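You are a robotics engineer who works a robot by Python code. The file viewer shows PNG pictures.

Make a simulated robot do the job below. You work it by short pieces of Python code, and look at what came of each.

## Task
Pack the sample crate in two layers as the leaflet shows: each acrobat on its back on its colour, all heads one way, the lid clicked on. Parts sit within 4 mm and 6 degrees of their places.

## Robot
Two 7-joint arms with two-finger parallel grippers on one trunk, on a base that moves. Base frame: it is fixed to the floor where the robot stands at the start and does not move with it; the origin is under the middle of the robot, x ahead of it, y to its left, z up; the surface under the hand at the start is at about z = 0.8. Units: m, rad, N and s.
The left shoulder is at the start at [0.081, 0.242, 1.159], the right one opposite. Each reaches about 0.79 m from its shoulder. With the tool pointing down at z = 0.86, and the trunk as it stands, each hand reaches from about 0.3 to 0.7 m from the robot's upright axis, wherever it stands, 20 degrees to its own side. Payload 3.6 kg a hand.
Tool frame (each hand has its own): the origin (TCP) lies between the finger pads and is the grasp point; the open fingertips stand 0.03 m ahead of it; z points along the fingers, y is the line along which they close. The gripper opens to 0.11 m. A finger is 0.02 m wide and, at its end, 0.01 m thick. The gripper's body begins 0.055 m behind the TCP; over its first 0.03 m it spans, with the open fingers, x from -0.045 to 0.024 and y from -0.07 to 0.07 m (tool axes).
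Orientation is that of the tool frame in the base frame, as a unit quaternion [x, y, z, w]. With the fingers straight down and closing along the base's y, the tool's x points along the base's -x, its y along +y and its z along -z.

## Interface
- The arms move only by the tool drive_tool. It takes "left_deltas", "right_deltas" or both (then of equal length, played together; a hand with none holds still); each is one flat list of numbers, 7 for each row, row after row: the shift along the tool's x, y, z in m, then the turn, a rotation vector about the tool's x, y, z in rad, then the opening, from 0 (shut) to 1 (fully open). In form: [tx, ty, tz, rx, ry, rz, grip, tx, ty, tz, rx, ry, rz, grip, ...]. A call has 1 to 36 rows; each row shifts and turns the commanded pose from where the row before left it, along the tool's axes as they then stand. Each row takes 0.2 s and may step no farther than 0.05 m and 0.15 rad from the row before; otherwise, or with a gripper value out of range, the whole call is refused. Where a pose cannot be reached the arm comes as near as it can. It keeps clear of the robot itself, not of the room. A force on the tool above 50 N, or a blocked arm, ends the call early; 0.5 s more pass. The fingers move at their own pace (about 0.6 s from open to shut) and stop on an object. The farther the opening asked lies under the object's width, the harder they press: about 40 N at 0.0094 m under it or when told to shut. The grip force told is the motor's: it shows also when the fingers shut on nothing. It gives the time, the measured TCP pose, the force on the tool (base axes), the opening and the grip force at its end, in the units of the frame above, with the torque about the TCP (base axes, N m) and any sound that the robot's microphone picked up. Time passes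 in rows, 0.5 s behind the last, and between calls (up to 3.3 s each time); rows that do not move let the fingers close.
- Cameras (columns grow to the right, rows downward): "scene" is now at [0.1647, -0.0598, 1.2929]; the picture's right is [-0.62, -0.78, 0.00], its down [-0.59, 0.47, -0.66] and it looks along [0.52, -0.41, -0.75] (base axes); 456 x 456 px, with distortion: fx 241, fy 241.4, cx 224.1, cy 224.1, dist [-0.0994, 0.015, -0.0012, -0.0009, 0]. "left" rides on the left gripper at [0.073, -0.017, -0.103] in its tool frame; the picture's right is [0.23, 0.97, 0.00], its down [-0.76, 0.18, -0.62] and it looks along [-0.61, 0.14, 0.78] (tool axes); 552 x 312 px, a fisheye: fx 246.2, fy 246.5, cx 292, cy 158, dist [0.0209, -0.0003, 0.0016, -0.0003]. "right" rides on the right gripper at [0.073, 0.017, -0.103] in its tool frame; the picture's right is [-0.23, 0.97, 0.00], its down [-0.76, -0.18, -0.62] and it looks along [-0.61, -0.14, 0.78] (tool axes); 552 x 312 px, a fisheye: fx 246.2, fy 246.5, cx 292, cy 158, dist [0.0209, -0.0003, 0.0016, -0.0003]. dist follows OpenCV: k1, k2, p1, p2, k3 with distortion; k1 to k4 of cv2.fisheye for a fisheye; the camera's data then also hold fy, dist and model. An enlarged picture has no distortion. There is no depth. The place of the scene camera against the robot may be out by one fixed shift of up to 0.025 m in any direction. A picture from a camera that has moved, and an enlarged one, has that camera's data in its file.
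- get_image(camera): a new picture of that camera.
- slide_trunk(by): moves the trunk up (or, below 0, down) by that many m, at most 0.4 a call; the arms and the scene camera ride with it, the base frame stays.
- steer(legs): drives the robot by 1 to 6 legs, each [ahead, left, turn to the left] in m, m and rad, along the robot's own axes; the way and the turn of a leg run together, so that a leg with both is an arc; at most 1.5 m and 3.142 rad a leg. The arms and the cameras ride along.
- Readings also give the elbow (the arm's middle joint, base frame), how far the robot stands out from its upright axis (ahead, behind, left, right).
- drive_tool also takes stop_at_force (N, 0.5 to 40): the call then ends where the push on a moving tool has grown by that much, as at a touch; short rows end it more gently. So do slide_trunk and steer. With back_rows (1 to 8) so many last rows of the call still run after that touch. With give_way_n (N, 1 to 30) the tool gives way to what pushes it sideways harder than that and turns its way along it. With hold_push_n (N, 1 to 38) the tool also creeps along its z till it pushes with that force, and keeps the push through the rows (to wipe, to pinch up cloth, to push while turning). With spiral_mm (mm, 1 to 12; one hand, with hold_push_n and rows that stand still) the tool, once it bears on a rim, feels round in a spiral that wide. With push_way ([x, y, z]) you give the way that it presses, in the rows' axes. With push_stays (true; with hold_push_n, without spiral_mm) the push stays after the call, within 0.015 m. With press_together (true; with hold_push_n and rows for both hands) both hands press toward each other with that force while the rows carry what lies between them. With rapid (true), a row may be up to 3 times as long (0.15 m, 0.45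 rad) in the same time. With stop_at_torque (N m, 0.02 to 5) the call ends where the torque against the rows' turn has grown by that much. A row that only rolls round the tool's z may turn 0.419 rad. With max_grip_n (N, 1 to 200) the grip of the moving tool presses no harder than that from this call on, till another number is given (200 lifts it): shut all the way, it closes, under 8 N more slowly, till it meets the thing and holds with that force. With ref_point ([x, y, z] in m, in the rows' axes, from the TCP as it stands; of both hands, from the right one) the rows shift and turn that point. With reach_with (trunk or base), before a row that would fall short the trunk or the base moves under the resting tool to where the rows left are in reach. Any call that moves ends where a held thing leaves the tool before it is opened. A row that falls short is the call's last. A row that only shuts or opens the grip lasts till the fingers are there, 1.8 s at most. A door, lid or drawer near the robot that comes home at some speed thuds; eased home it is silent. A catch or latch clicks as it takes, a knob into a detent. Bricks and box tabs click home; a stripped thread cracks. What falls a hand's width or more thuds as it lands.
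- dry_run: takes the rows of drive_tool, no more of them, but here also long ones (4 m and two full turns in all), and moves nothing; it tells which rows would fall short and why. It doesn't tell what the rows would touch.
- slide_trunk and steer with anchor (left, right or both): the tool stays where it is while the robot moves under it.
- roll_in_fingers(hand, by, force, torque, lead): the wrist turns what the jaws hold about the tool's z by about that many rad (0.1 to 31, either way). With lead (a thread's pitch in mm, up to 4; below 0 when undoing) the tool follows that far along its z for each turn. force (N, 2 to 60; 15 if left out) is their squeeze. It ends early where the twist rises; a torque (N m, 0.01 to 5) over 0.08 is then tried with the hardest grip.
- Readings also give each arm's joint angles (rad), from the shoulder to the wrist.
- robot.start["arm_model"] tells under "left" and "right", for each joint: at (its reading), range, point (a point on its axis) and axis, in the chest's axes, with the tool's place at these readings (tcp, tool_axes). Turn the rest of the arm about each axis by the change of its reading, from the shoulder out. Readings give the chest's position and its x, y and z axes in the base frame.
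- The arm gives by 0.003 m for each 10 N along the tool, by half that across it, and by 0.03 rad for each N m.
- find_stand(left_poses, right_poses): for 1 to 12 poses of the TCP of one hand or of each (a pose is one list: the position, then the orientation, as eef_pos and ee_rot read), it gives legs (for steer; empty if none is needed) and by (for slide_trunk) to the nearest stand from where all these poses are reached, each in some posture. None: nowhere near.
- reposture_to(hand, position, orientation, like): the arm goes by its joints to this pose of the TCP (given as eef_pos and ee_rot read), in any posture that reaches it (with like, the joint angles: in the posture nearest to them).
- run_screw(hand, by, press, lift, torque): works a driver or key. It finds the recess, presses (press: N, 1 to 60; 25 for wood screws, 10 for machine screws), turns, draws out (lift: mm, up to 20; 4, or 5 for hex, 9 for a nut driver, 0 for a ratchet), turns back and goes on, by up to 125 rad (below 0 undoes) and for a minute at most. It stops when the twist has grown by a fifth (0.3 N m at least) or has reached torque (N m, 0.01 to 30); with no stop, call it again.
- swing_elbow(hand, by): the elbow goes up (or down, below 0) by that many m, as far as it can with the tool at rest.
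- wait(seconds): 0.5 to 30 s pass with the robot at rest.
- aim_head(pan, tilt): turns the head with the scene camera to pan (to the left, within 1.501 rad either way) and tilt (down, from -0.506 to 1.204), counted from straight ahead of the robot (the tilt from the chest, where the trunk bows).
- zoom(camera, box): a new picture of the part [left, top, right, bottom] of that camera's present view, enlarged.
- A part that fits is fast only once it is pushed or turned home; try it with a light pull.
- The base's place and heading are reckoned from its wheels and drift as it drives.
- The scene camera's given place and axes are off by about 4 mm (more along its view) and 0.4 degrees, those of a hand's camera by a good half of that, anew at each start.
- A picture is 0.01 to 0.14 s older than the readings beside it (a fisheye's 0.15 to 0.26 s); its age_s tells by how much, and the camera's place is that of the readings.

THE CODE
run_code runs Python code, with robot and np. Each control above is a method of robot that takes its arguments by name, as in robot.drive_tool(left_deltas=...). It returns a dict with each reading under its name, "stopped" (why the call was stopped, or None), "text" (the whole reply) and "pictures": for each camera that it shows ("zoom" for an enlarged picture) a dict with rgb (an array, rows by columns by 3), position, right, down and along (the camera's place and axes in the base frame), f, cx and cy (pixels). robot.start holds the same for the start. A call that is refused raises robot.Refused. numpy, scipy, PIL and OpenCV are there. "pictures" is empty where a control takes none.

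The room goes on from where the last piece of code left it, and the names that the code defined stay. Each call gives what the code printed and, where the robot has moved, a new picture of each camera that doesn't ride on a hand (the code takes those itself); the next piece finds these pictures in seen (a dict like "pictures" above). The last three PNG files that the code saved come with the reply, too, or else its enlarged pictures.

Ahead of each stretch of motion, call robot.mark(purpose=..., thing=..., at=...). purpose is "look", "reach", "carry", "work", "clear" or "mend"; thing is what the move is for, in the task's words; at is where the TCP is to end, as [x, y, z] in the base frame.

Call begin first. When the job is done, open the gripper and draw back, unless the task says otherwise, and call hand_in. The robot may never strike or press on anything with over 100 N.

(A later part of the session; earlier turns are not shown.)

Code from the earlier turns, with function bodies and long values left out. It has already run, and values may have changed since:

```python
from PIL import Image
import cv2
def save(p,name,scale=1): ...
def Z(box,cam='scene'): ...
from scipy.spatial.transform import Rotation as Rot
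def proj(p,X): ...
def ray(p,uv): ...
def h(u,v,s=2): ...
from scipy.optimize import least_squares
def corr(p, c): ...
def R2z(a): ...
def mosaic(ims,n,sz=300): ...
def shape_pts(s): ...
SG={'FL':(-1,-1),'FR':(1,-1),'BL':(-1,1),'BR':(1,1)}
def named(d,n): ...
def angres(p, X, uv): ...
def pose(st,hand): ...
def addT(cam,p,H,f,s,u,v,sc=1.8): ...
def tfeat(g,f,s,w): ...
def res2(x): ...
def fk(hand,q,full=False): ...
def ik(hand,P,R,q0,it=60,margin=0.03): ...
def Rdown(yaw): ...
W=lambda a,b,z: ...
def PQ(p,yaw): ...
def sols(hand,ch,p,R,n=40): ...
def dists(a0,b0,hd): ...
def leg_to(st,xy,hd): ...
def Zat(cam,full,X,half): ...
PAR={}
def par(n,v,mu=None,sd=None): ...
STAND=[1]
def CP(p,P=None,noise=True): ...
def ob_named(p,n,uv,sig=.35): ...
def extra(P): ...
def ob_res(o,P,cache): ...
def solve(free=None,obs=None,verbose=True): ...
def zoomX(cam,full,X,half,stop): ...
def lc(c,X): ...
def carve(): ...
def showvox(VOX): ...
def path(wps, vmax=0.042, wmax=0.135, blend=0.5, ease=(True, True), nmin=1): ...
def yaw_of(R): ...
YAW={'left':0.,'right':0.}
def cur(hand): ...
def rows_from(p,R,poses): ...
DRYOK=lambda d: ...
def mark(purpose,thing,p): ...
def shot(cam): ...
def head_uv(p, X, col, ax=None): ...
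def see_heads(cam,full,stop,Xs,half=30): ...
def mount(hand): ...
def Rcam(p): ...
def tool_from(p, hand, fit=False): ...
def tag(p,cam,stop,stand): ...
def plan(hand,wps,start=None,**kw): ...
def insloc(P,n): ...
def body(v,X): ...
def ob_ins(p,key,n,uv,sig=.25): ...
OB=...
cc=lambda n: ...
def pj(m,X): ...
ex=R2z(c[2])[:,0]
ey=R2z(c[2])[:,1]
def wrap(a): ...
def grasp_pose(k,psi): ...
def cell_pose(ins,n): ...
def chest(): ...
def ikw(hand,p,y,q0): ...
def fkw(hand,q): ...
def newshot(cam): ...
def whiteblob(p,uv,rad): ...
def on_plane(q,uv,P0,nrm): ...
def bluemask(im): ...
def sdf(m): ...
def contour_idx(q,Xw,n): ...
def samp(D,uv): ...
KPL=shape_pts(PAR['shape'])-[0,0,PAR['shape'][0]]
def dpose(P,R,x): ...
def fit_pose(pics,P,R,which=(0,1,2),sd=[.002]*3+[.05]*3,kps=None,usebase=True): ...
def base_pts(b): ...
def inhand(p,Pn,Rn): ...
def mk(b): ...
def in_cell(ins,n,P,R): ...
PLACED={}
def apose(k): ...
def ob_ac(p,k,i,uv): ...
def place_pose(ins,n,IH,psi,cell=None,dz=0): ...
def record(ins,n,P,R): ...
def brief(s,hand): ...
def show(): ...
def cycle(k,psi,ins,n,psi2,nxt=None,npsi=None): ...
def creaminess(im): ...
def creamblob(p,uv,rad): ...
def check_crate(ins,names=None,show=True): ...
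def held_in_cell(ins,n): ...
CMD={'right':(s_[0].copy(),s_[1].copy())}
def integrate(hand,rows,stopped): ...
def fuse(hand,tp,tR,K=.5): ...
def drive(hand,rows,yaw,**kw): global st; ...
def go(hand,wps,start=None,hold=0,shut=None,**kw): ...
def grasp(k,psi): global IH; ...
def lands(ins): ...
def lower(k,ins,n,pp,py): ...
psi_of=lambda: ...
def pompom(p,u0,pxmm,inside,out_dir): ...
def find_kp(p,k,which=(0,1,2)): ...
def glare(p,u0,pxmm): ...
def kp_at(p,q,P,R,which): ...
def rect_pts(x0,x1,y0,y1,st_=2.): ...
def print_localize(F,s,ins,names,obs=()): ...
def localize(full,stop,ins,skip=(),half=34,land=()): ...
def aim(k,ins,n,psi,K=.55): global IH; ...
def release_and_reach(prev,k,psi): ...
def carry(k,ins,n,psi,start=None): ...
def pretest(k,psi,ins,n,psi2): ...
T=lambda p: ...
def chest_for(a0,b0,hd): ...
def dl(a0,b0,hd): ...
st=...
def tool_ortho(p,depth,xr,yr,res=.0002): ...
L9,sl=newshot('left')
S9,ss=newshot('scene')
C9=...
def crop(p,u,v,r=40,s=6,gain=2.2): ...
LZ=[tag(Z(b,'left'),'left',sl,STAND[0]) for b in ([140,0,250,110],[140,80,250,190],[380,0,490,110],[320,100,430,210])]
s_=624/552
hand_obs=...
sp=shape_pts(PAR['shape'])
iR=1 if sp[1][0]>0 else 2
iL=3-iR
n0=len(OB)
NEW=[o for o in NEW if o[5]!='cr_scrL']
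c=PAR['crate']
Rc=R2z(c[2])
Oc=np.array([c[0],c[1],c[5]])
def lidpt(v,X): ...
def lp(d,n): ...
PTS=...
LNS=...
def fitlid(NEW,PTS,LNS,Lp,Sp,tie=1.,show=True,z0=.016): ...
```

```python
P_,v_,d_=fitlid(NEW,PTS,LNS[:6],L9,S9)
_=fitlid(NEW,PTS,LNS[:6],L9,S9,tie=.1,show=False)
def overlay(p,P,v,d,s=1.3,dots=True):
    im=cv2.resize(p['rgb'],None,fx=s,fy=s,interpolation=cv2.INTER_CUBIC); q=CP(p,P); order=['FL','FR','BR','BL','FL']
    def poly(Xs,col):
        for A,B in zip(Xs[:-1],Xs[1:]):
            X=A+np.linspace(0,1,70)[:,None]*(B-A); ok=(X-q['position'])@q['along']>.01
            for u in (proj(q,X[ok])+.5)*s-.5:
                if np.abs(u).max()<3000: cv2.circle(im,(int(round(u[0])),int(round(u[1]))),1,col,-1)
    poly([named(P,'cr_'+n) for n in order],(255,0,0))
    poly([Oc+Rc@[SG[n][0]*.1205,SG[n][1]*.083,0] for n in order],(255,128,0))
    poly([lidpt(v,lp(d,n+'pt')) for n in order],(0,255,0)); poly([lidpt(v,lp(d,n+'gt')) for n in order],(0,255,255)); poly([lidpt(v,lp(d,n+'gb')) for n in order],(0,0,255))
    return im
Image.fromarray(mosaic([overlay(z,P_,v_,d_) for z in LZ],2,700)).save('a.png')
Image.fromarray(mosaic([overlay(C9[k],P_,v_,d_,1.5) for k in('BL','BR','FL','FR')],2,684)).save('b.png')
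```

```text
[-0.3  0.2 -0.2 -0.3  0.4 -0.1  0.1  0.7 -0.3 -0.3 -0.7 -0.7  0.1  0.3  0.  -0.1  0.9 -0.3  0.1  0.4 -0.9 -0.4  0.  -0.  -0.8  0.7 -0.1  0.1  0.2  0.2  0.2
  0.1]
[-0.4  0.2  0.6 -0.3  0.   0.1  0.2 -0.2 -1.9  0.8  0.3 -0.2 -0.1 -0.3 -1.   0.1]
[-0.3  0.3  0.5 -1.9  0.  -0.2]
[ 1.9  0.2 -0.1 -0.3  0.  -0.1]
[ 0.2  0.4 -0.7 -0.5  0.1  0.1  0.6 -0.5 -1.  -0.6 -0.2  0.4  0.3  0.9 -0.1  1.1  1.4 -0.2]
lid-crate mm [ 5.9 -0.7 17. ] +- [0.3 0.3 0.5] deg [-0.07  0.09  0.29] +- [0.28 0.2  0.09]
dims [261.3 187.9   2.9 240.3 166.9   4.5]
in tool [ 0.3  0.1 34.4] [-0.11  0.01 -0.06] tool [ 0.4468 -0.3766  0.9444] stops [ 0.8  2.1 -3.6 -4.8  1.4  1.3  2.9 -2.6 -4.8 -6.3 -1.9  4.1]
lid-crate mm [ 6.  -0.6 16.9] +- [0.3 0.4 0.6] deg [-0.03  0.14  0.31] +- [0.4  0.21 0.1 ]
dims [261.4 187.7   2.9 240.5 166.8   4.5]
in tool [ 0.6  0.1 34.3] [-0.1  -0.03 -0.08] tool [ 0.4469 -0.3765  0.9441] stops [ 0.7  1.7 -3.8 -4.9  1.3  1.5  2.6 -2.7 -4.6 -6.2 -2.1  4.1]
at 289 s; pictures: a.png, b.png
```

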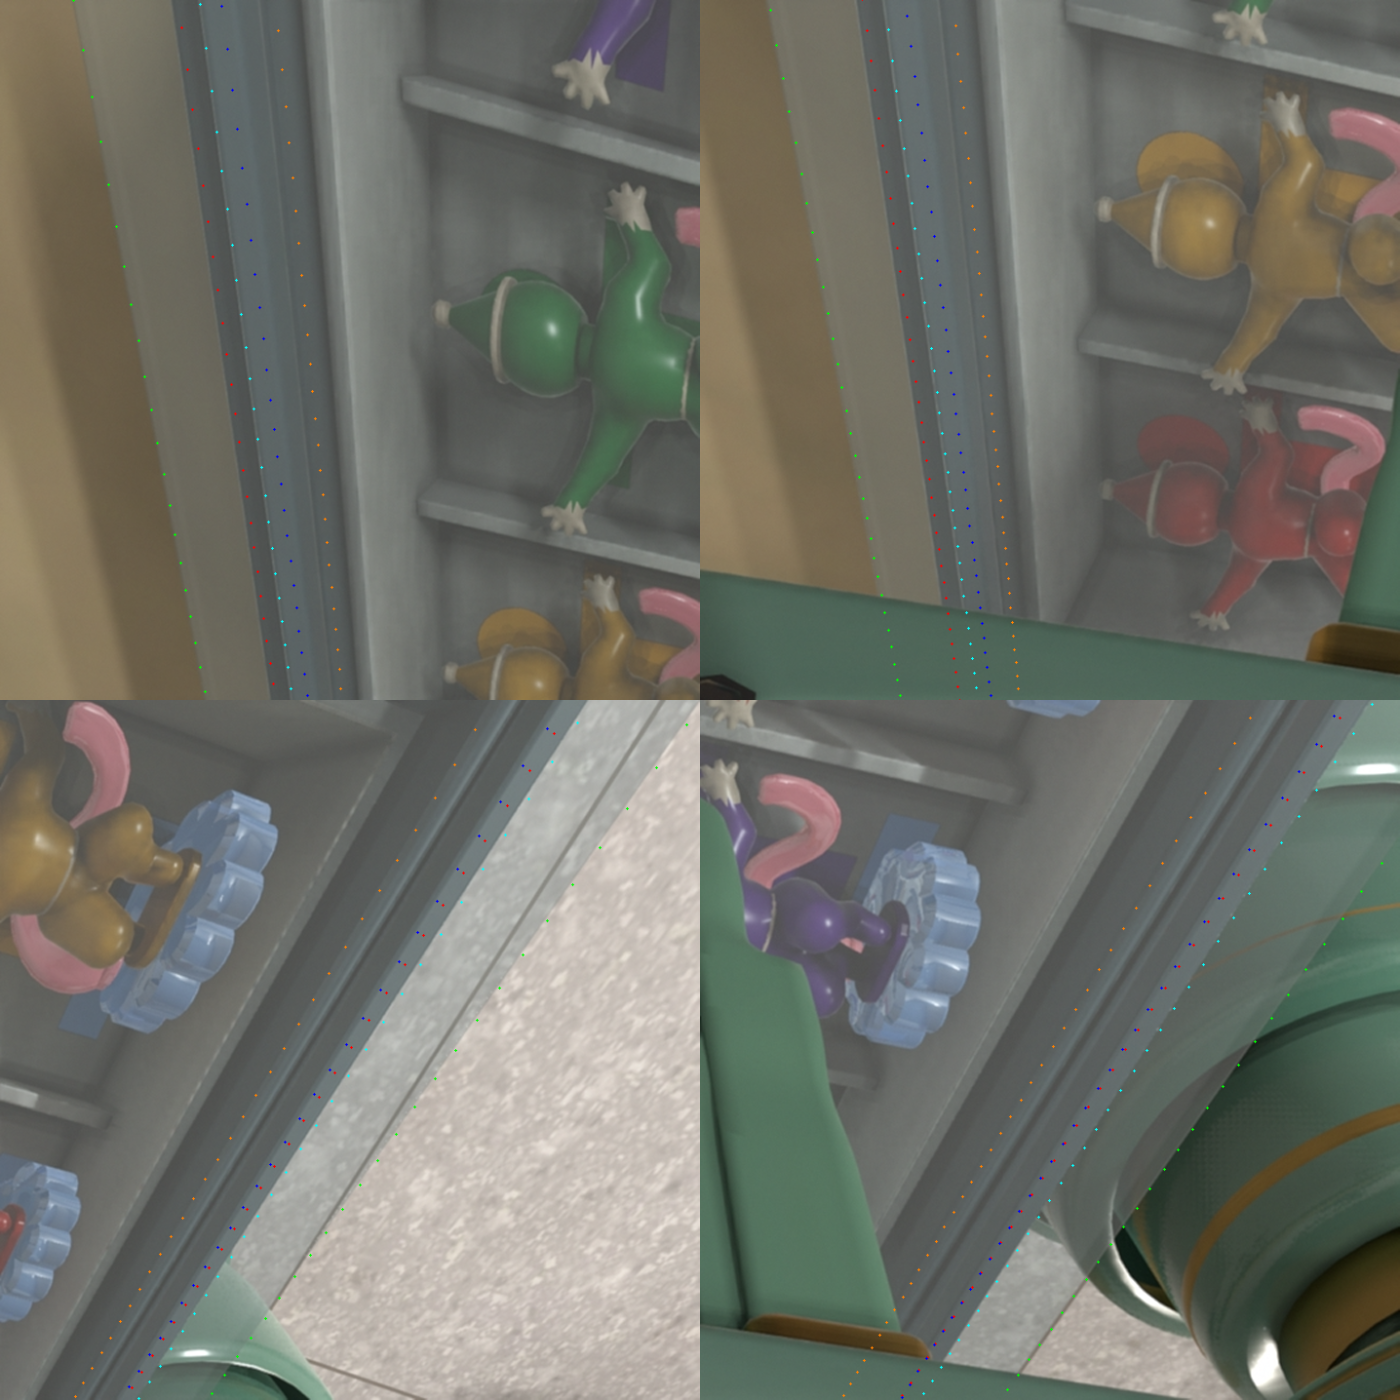

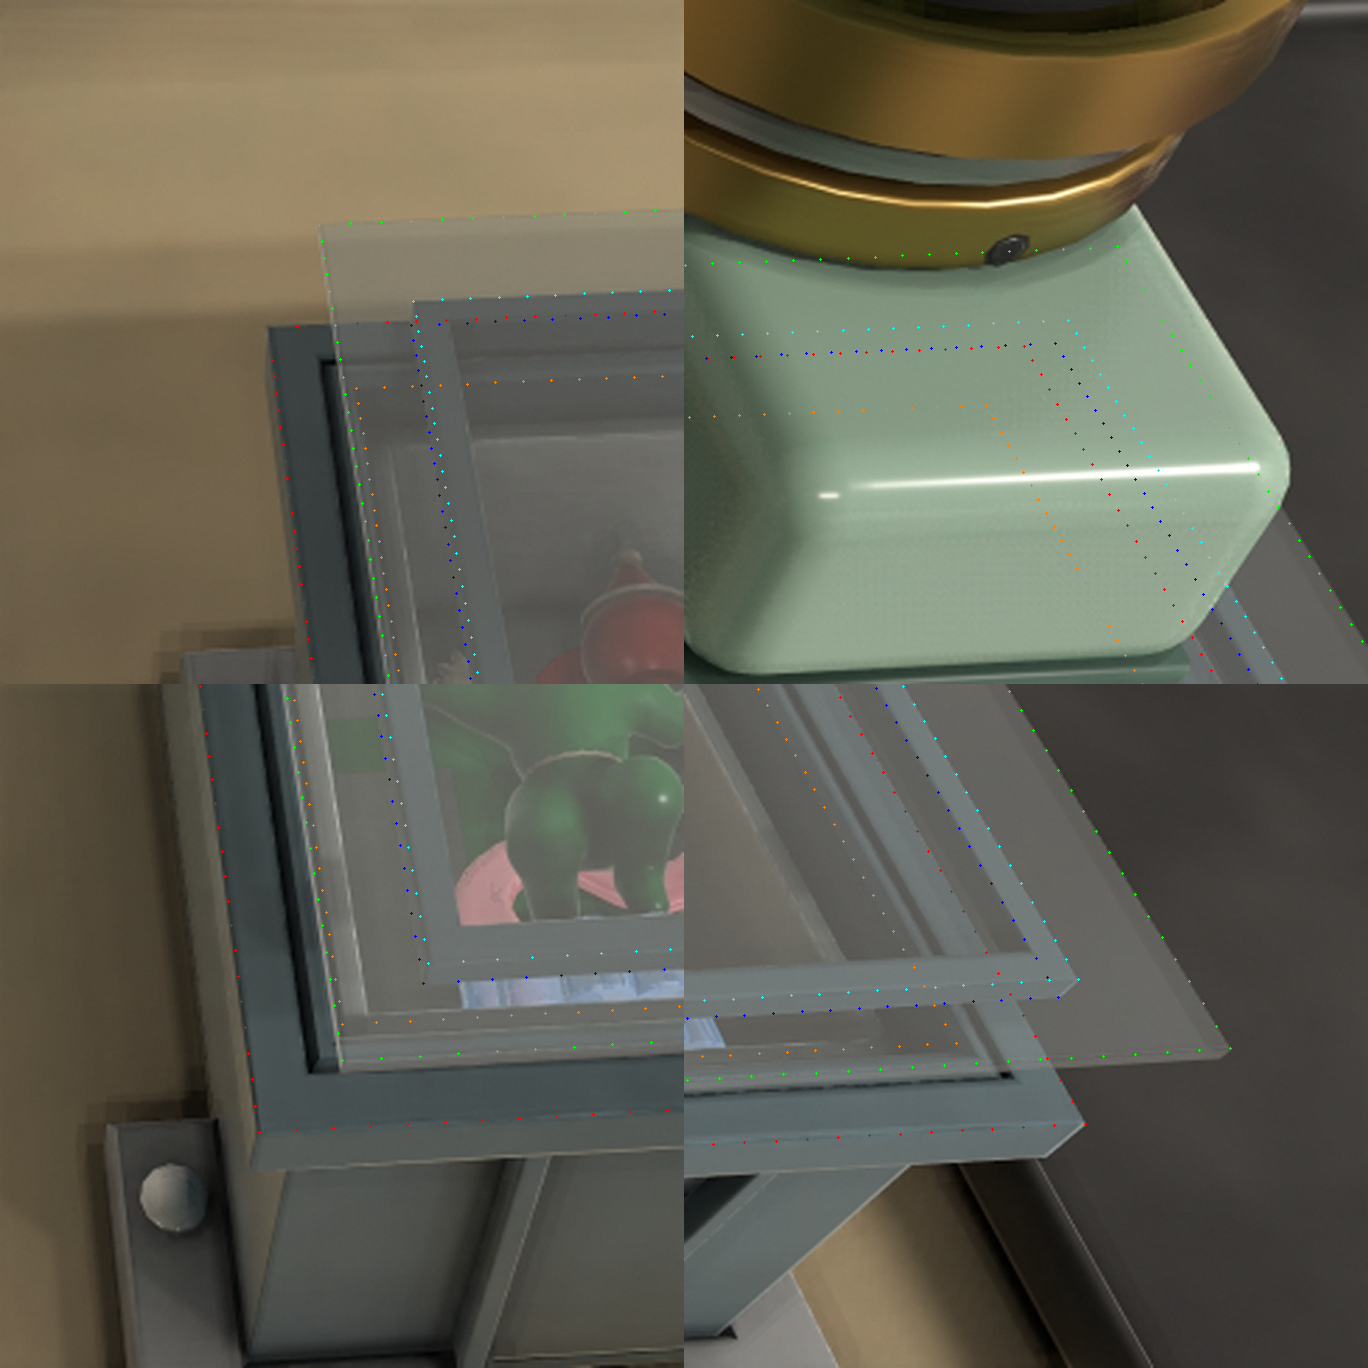

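```python
p,R=CMD['left']; y=yaw_of(R); y+=2*np.pi*np.round((YAW['left']-y)/(2*np.pi))
tgt=p+W(-.0054,.0006,-.0095); y2=y-np.radians(.22)
mark('carry','lid',tgt-[0,0,.009])
go('left',[(tgt,y2,0,.03)],hold=1,stop_at_force=6)
L10,sl=newshot('left'); S10,ss=newshot('scene')
C10={k:tag(Z(b,'scene'),'scene',ss,STAND[0]) for k,b in {}.items()}
for k in ('BL','FL','FR'): C10[k]=zoomX('scene',S10,named(PAR,'cr_'+k)+W(.0075,-.0058,0),38,ss)
LZ2=[tag(Z(b,'left'),'left',sl,STAND[0]) for b in ([140,0,250,110],[140,80,250,190],[380,0,490,110],[320,100,430,210])]
Image.fromarray(mosaic([z['rgb'] for z in LZ2],2,624)).save('a.png')
Image.fromarray(mosaic([C10[k]['rgb'] for k in('BL','BL','FL','FR')],2,684)).save('b.png')
```

```text
t=291.0 left [ 0.4458 -0.3724  0.9342] psi 90.0 F [-0.4, -0.2, -1.1] w 0.0133 gf 40.3 q [1.822, 0.429, -1.775, 1.773, -2.039, 1.667, -0.058] elbow z 1.1742
at 291 s; pictures: scene, a.png, b.png
```

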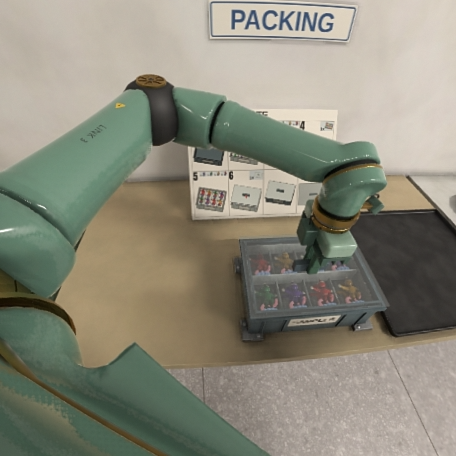

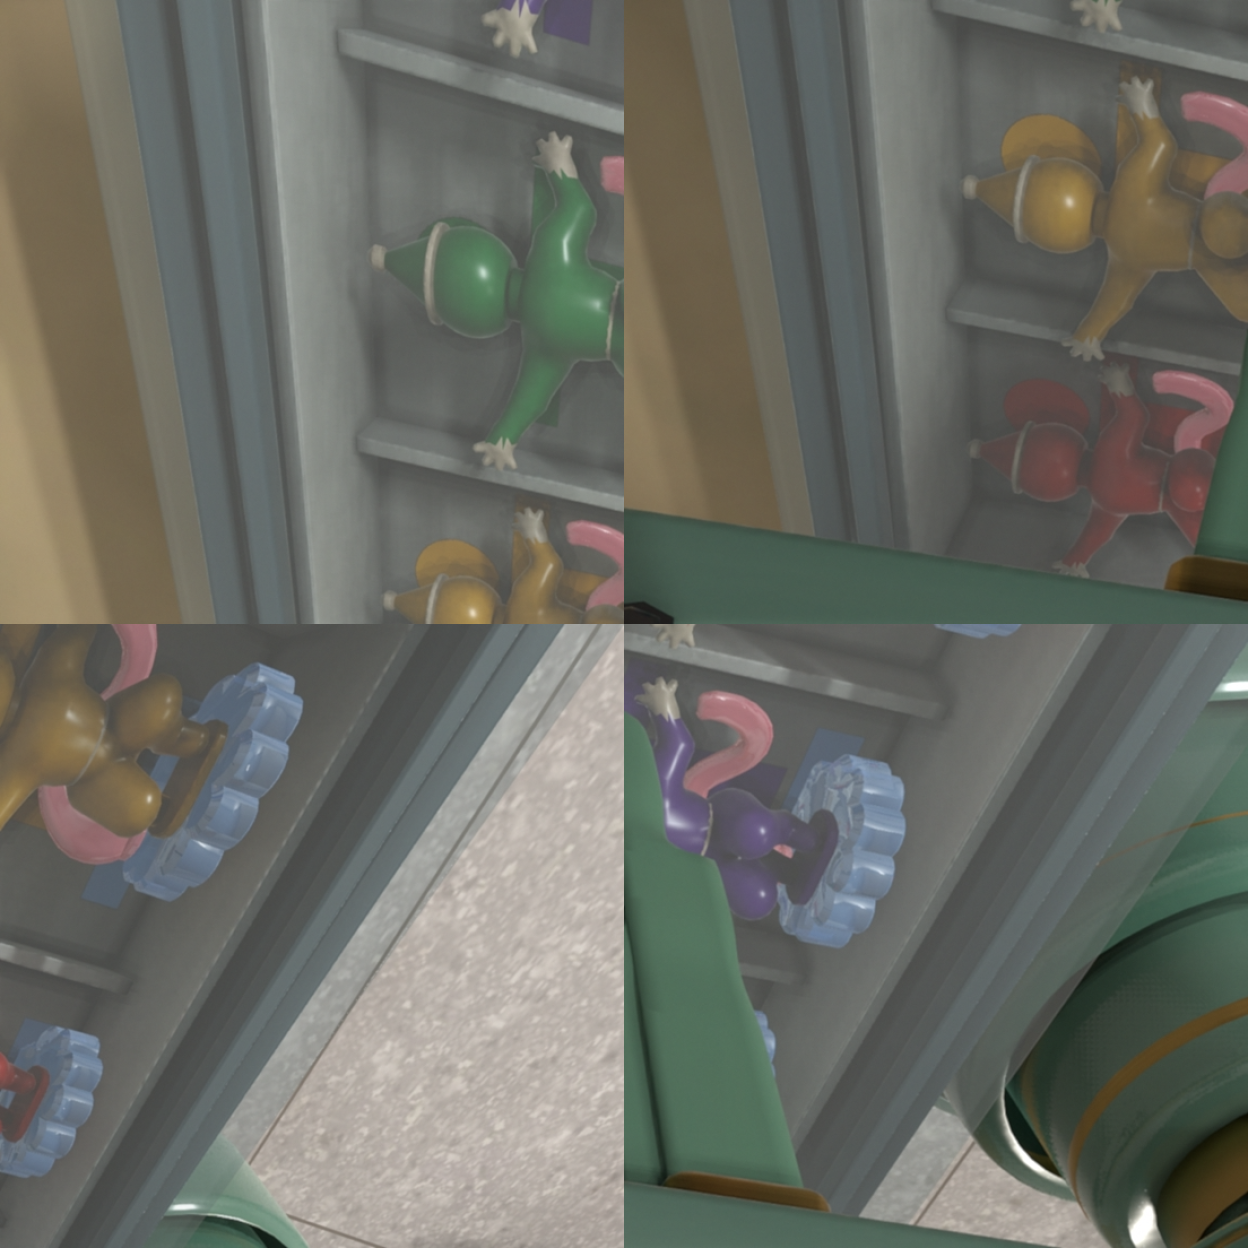

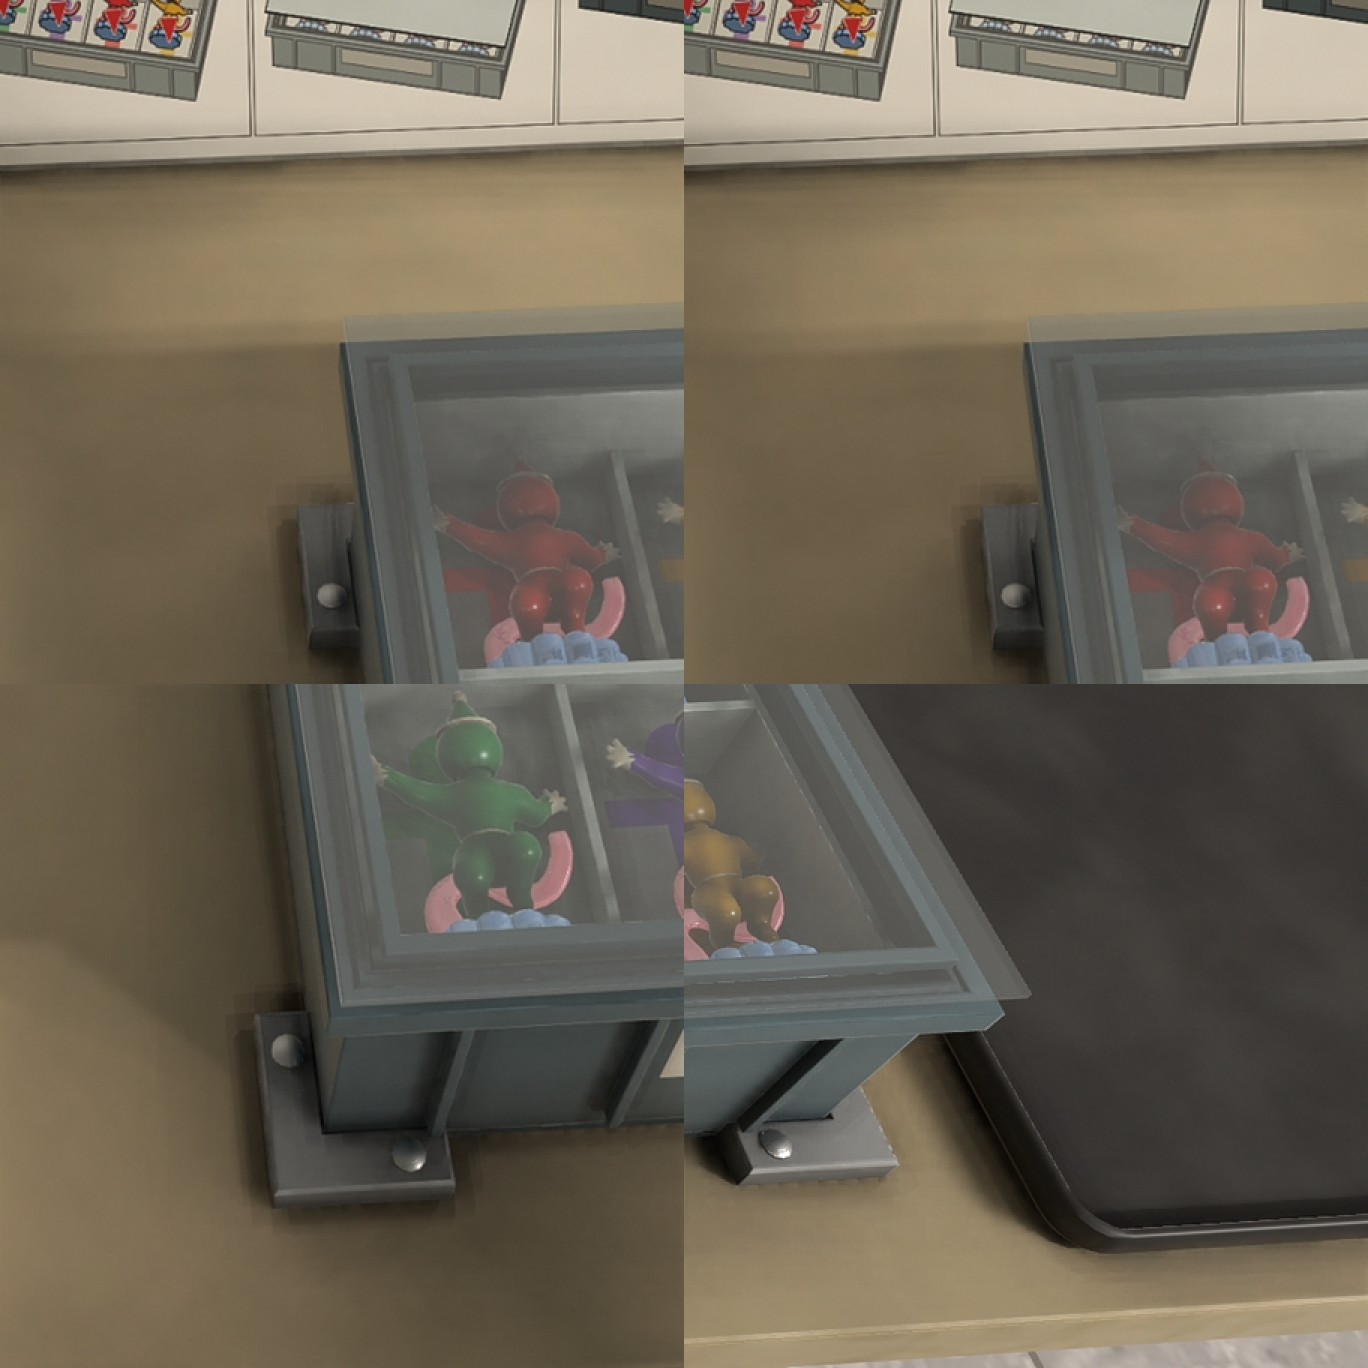

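```python
for k in ('BL','FL','FR'): C10[k]=zoomX('scene',S10,named(PAR,'cr_'+k)+W(.0075,-.0058,0),16,ss)
ims=[crop(C10['BL'],240,220,80,4),crop(C10['FL'],230,220,80,4),crop(C10['FR'],250,210,80,4)]
Image.fromarray(np.hstack(ims[:2])).save('a.png'); Image.fromarray(ims[2]).save('b.png')
```

```text
crop origin 160 140
crop origin 150 140
crop origin 170 130
at 291 s; pictures: a.png, b.png
```

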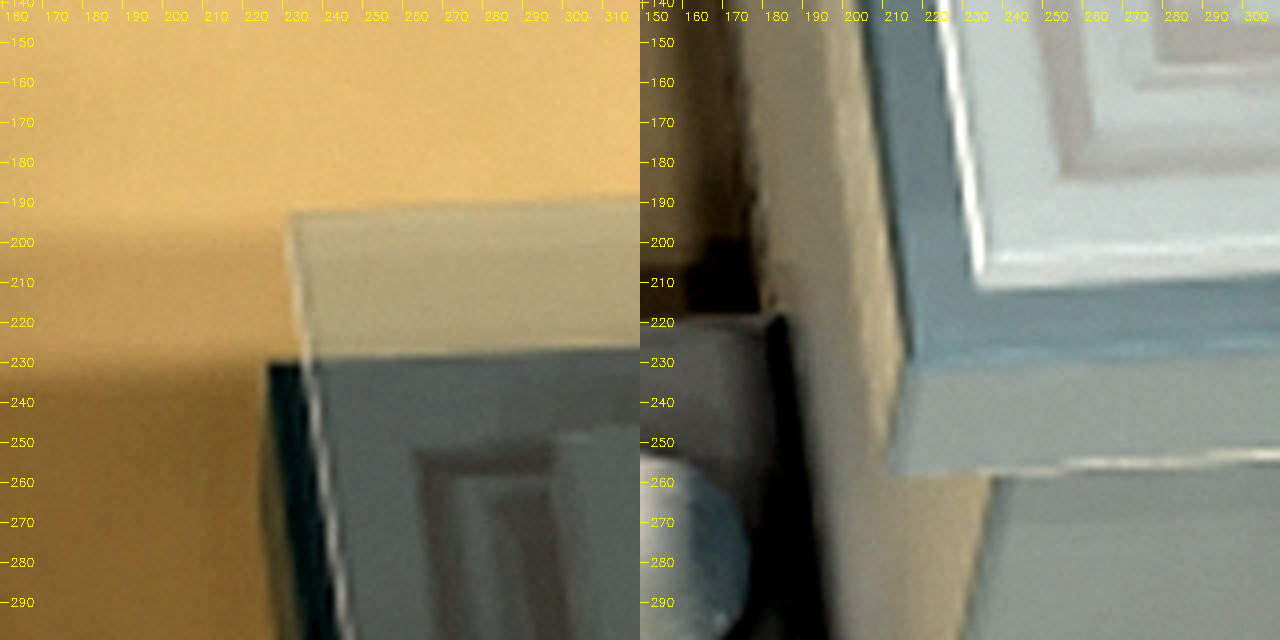

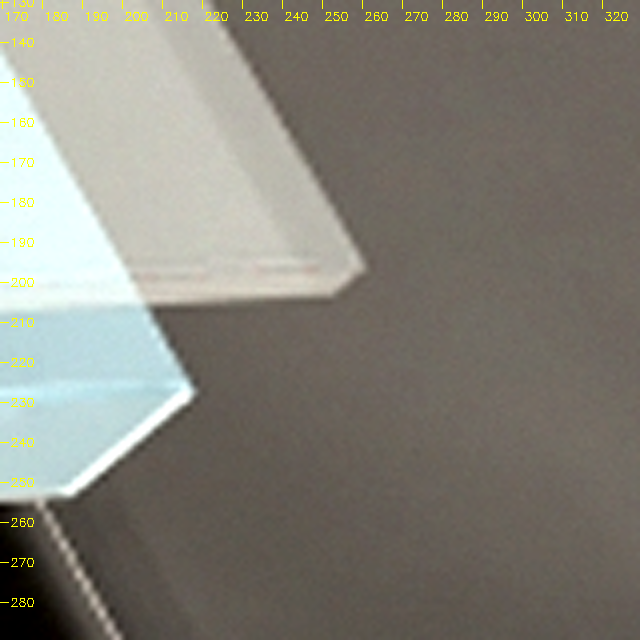

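```python
n0=len(OB)
ho=[(0,'b2',0,378,256),(0,'b2','R',556,154),(0,'b2','L',498,453),(0,'b3','L',511,28),(0,'b1',0,390,600),(0,'b1','R',532,524),
 (1,'b1',0,970-624,186),(1,'b1','R',1138-624,96),(1,'b1','L',1086-624,348),(1,'b0',0,974-624,449),(1,'b0','R',1119-624,379),(3,'f1','R',662-624,695-624)]
for t,n,k,u,v in ho: ob_ac(LZ2[t],PLACED['i2',n],{0:0,'R':iR,'L':iL}[k],h(u,v,s_))
q4=lambda u,v,x0,y0:(u/4+x0-.5,v/4+y0-.5)
ob_named(C10['BL'],'cr_BL',q4(268,364,160,140),.12); ob_named(C10['FL'],'cr_FL',q4(912-640,360,150,140),.15); ob_named(C10['FR'],'cr_FR',q4(197,392,170,130),.15)
NEW2=OB[n0:]; del OB[n0:]
PTS2=[(C10['BL'],'BLpt',q4(293,213,160,140),.15),(C10['FL'],'FLpb',q4(977-640,291,150,140),.2),(C10['FL'],'FLpt',q4(986-640,258,150,140),.25),(C10['FR'],'FRpt',q4(367,268,170,130),.15),(C10['FR'],'FRpb',q4(335,296,170,130),.2)]
LNS2=[(LZ2[0],('BLpt','BRpt'),h(65,2,s_)),(LZ2[0],('BLpt','BRpt'),h(183,622,s_)),(LZ2[1],('BLpt','BRpt'),h(686-624,2,s_)),(LZ2[2],('FLpt','FRpt'),h(622,632-624,s_)),(LZ2[2],('FLpt','FRpt'),h(243,1165-624,s_))]
P2,v2,d2=fitlid(NEW2,PTS2,LNS2,L10,S10,z0=.007)
print(CMD['left'][0],st['left_eef_pos'])
```

```text
[-0.4  0.6 -0.4 -0.1  0.2  0.   0.4  0.2 -0.5 -0.1 -0.7 -0.7  0.2  0.4  0.  -0.5  0.8 -0.5  0.6  0.3 -0.8 -0.4 -0.3  0.5  0.1  0.   0.1  0.1  0.1  0. ]
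[ 0.  -0.1  0.1 -0.1 -0.3  0.2  0.1 -0.1 -0.3 -0. ]
[-0.2 -0.4  0.4 -0.1  0.1]
[ 2.   0.2 -0.1 -0.2  0.2 -0.1]
[ 0.2  0.3 -0.7 -0.4  0.   0.1  0.5 -0.6 -0.9 -0.6 -0.2  0.4  0.1  0.7 -0.6  0.   0.   0. ]
lid-crate mm [ 1.  -0.1  7.7] +- [0.3 0.3 0.6] deg [0.11 0.03 0.27] +- [0.27 0.18 0.07]
dims [261.1 187.7   2.4 238.  164.    5. ]
in tool [ 0.4  0.1 34.4] [-0.07  0.11 -0.05] tool [ 0.4492 -0.3722  0.9346] stops [ 1.   1.7 -3.6 -3.9  0.1  1.4  2.3 -2.8 -4.4 -6.2 -2.3  4.3]
[ 0.4465 -0.3715  0.9365] [0.4458, -0.3724, 0.9342]
at 291 s; pictures: none, as the robot has not moved
```

```python
p,R=CMD['left']; y=yaw_of(R); y+=2*np.pi*np.round((YAW['left']-y)/(2*np.pi))
p1=p+W(-.0009,.0001,-.002); p2=p1+[0,0,-.009]; y2=y-np.radians(.2)
mark('carry','lid',[p1[0],p1[1],.9265])
go('left',[(p1,y2,0,.012),(p2,y2,0,.008)],stop_at_force=7)
print(st['text'])
```

```text
t=297.8 left [ 0.4472 -0.3715  0.9281] psi 89.7 F [0.3, 1.0, -0.7] w 0.0133 gf 40.5 q [1.81, 0.431, -1.78, 1.773, -2.046, 1.655, -0.061] elbow z 1.1714
   > stopped in row 31 (left hand): the force on the tool changed by as much as was asked; the commanded pose now l
time_s: 297.8
left_eef_pos: [0.4472, -0.3715, 0.9281]
left_ee_rot: [-0.548, 0.836, 0.0, 0.001]
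left_wrist_force: [0.3, 1.0, -0.7]
left_wrist_torque: [-0.05, 0.03, -0.01]
left_grip_width: 0.0133
left_grasp_force: 40.5
left_joint angles: [1.81, 0.431, -1.78, 1.773, -2.046, 1.655, -0.061]
left_elbow: [0.6411, -0.1635, 1.1714]
right_eef_pos: [0.0659, -0.4476, 0.9912]
right_ee_rot: [0.593, 0.805, -0.002, 0.001]
right_wrist_force: [-0.2, 0.0, -0.5]
right_wrist_torque: [0.04, -0.02, -0.01]
right_grip_width: 0.1097
right_grasp_force: 0.0
right_joint angles: [1.81, 1.283, -1.552, 2.356, 2.29, -1.977, 1.908]
right_elbow: [-0.2225, -0.4164, 1.1655]
left joints allow a turn about the tool's z of: [2.967, -3.491]
trunk travel left (down, up): [-0.275, 0.488]
robot x, y, heading: [0.1574, 0.0075, -1.085]
stands out: [0.557, 0.306, 0.41, 0.596]
chest position: [0.1877, -0.0467, 1.162]
chest axes: [[0.4583, -0.8721, -0.1716], [0.8852, 0.4652, 0.0], [0.0798, -0.1519, 0.9852]]
head pan, tilt: [0.621, 0.799]
stopped in row 31 (left hand): the force on the tool changed by as much as was asked; the commanded pose now lies on the row's line, as far along as the tool got
at 298 s; pictures: scene
```

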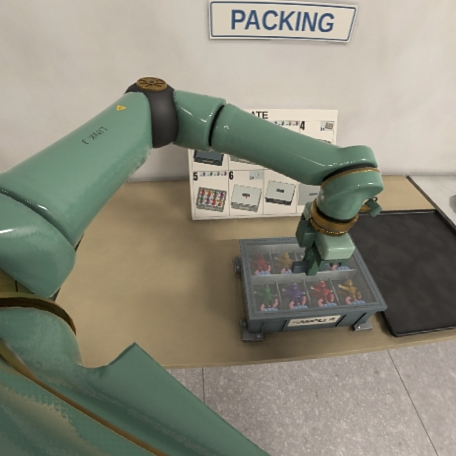

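```python
mark('work','lid',[.4472,-.3715,.926])
rows=[0,0,.0012,0,0,0,0]*11
drive('left',rows,YAW['left'],stop_at_force=28)
print(st['text'])
```

```text
t=300.8 left [ 0.4469 -0.3738  0.9269] psi 89.6 F [1.1, -0.6, 0.7] w 0.0133 gf 40.1 q [1.806, 0.433, -1.782, 1.773, -2.049, 1.649, -0.059] elbow z 1.1746
   > heard: snap
   > stopped in row 11 (left hand): the force on the tool changed by as much as was asked; the commanded pose now l
time_s: 300.8
left_eef_pos: [0.4469, -0.3738, 0.9269]
left_ee_rot: [-0.547, 0.837, -0.001, 0.0]
left_wrist_force: [1.1, -0.6, 0.7]
left_wrist_torque: [-0.13, 0.14, 0.02]
left_grip_width: 0.0133
left_grasp_force: 40.1
left_joint angles: [1.806, 0.433, -1.782, 1.773, -2.049, 1.649, -0.059]
left_elbow: [0.6434, -0.1639, 1.1746]
right_eef_pos: [0.0656, -0.4474, 0.9916]
right_ee_rot: [0.593, 0.805, -0.002, 0.001]
right_wrist_force: [0.0, 0.3, 0.1]
right_wrist_torque: [-0.01, 0.0, 0.0]
right_grip_width: 0.1097
right_grasp_force: 0.0
right_joint angles: [1.812, 1.283, -1.552, 2.356, 2.292, -1.979, 1.909]
right_elbow: [-0.222, -0.4132, 1.1683]
left joints allow a turn about the tool's z of: [2.967, -3.491]
trunk travel left (down, up): [-0.275, 0.488]
robot x, y, heading: [0.1574, 0.0074, -1.085]
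stands out: [0.557, 0.306, 0.41, 0.596]
chest position: [0.1876, -0.0466, 1.1618]
chest axes: [[0.4581, -0.8722, -0.1715], [0.8853, 0.465, 0.0], [0.0798, -0.1518, 0.9852]]
head pan, tilt: [0.621, 0.799]
heard: snap
stopped in row 11 (left hand): the force on the tool changed by as much as was asked; the commanded pose now lies on the row's line, as far along as the tool got
at 301 s; pictures: scene
```

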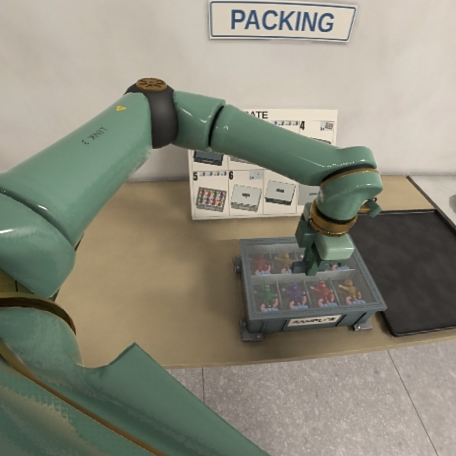

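```python
S11,ss=newshot('scene'); L11,sl=newshot('left'); C11={}
for k in ('BL','FL','FR'): C11[k]=zoomX('scene',S11,named(PAR,'cr_'+k)+W(.0075,-.0058,0),16,ss)
C11['all']=Z([228,220,398,390])
Image.fromarray(mosaic([C11[k]['rgb'] for k in('BL','all','FL','FR')],2,684)).save('b.png'); save(L11,'l.png',2)
```

```text
at 301 s; pictures: b.png, l.png
```

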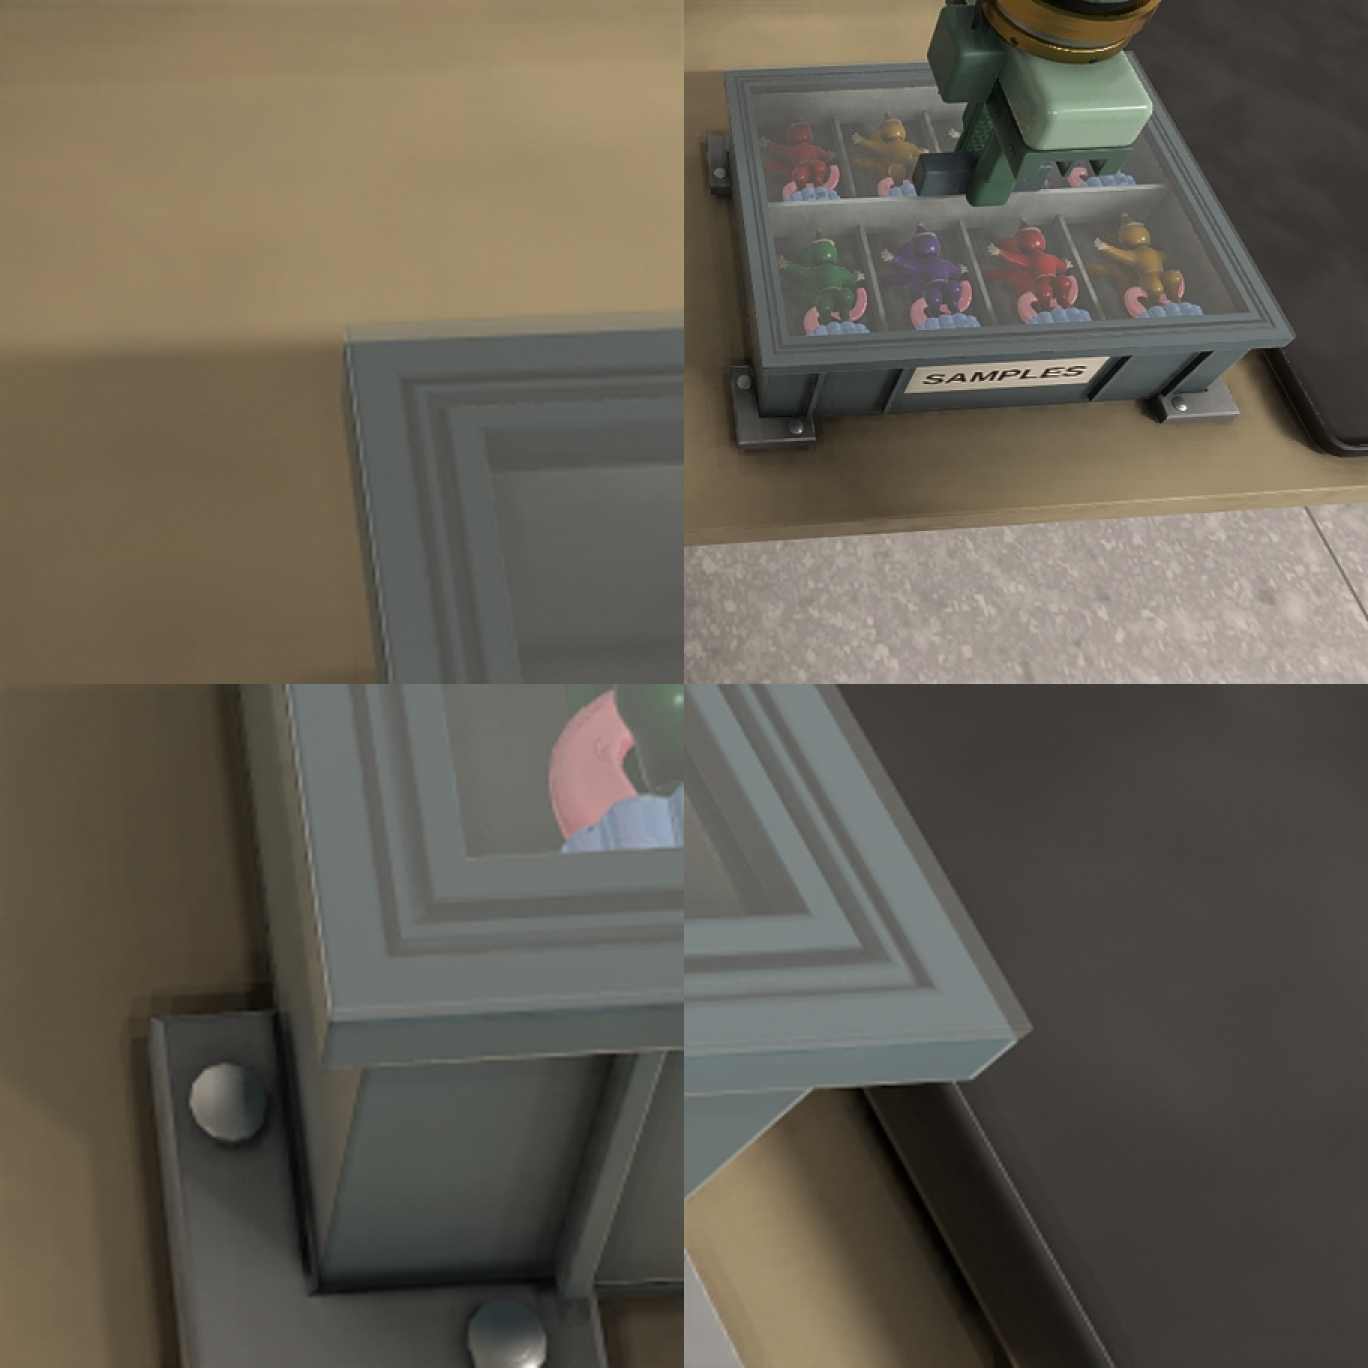

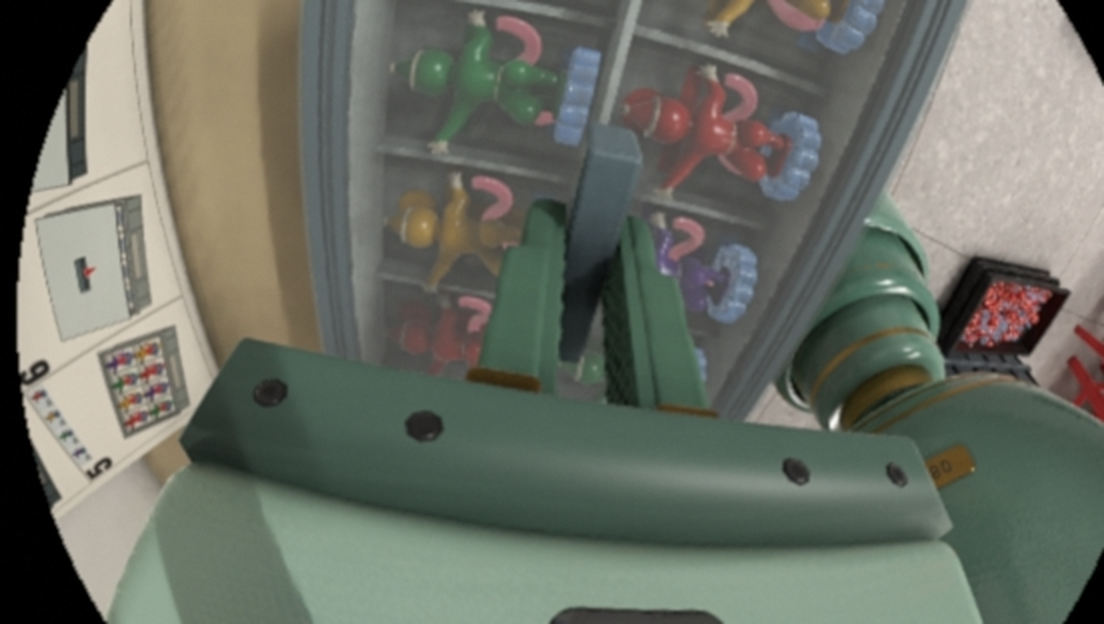

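```python
mark('work','lid',[.4469,-.3738,.9275])
rows=[0,0,-.0006,0,0,0,0]*4+[0,0,0,0,0,0,0]*3
drive('left',rows,YAW['left'],stop_at_force=7)
print({k:v for k,v in st.items() if k.startswith('left_') and ('force' in k or 'pos' in k or 'torque' in k)})
S12,ss=newshot('scene'); C12={}
for k in ('BL','FL','FR'): C12[k]=zoomX('scene',S12,named(PAR,'cr_'+k)+W(.0075,-.0058,0),16,ss)
C12['all']=Z([228,220,398,390])
Image.fromarray(mosaic([C12[k]['rgb'] for k in('BL','all','FL','FR')],2,684)).save('b.png')
```

```text
t=302.4 left [ 0.4465 -0.3724  0.9268] psi 89.6 F [0.2, -2.3, -5.3] w 0.0133 gf 40.1 q [1.806, 0.435, -1.78, 1.778, -2.049, 1.649, -0.056] elbow z 1.1746
{'left_eef_pos': [0.4465, -0.3724, 0.9268], 'left_wrist_force': [0.2, -2.3, -5.3], 'left_mean force': [0.4, -1.56, -4.58], 'left_wrist_torque': [-0.24, -0.07, 0.14], 'left_grasp_force': 40.1}
at 302 s; pictures: scene, b.png
```

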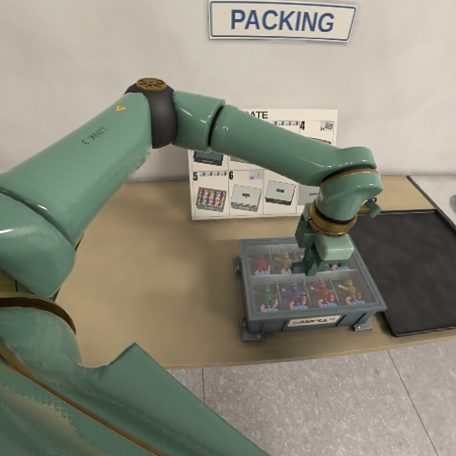

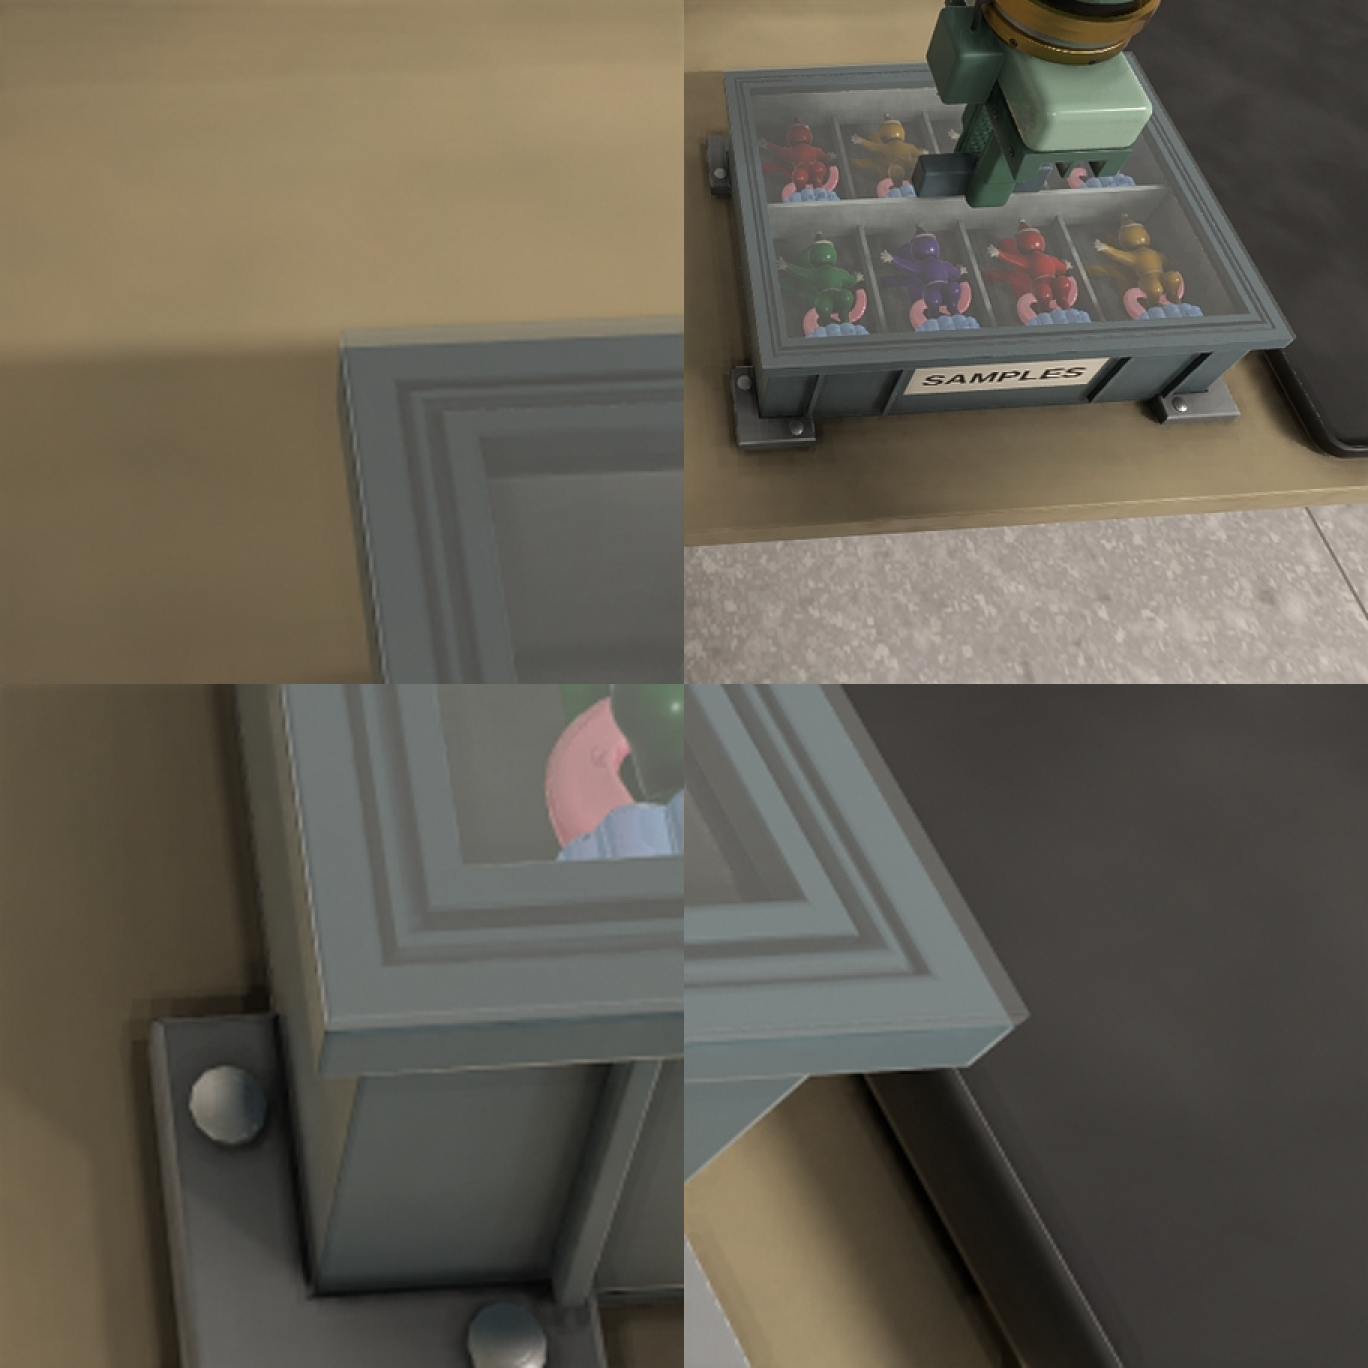

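```python
p,R=pose(st,'left'); CMD['left']=(p+[0,0,.003],R)
y=yaw_of(R); y+=2*np.pi*np.round((YAW['left']-y)/(2*np.pi))
a0,b0=T(p); end=W(a0-.24,b0-.06,1.02)
pre=[0,0,.0012,0,0,0,0]+[0,0,0,0,0,0,.5]+[0,0,0,0,0,0,.5]
rows,S=plan('left',[(p+[0,0,.06],y,.8),(W(a0-.06,b0-.015,1.02),y,1.),(end,y,1.)],(p+[0,0,.0018],R))
rows=np.array(rows).reshape(-1,7); rows[:,6]=np.maximum(rows[:,6],.5); print(rows.round(4))
d=robot.dry_run(left_deltas=pre+rows.ravel().tolist()); print(d['text'],end)
```

```text
[[ 0.     -0.     -0.01   -0.0017 -0.0011  0.      0.5   ]
 [-0.      0.     -0.0204  0.      0.      0.      0.5   ]
 [-0.0032  0.0008 -0.0215  0.      0.      0.      0.6998]
 [-0.0231  0.0059 -0.0204  0.      0.      0.      0.8819]
 [-0.0361  0.0093 -0.0155  0.      0.      0.      0.9784]
 [-0.0396  0.0102 -0.0035  0.      0.      0.      0.9996]
 [-0.0405  0.0104 -0.0001  0.      0.      0.      1.    ]
 [-0.0405  0.0104  0.      0.      0.      0.      1.    ]
 [-0.038   0.0098  0.      0.      0.      0.      1.    ]
 [-0.0186  0.0048  0.      0.      0.      0.      1.    ]]
left hand would fall short: row 12, 13 (row 12: joint 4 at its end (1 is at the shoulder); short by 0.03 m and 0.0 rad; the last pose is in reach with the trunk moved by -0.15 m; with reach_with the robot looks for a place from which the rows are in reach) [ 0.4861 -0.1282  1.02  ]
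at 302 s; pictures: scene
```

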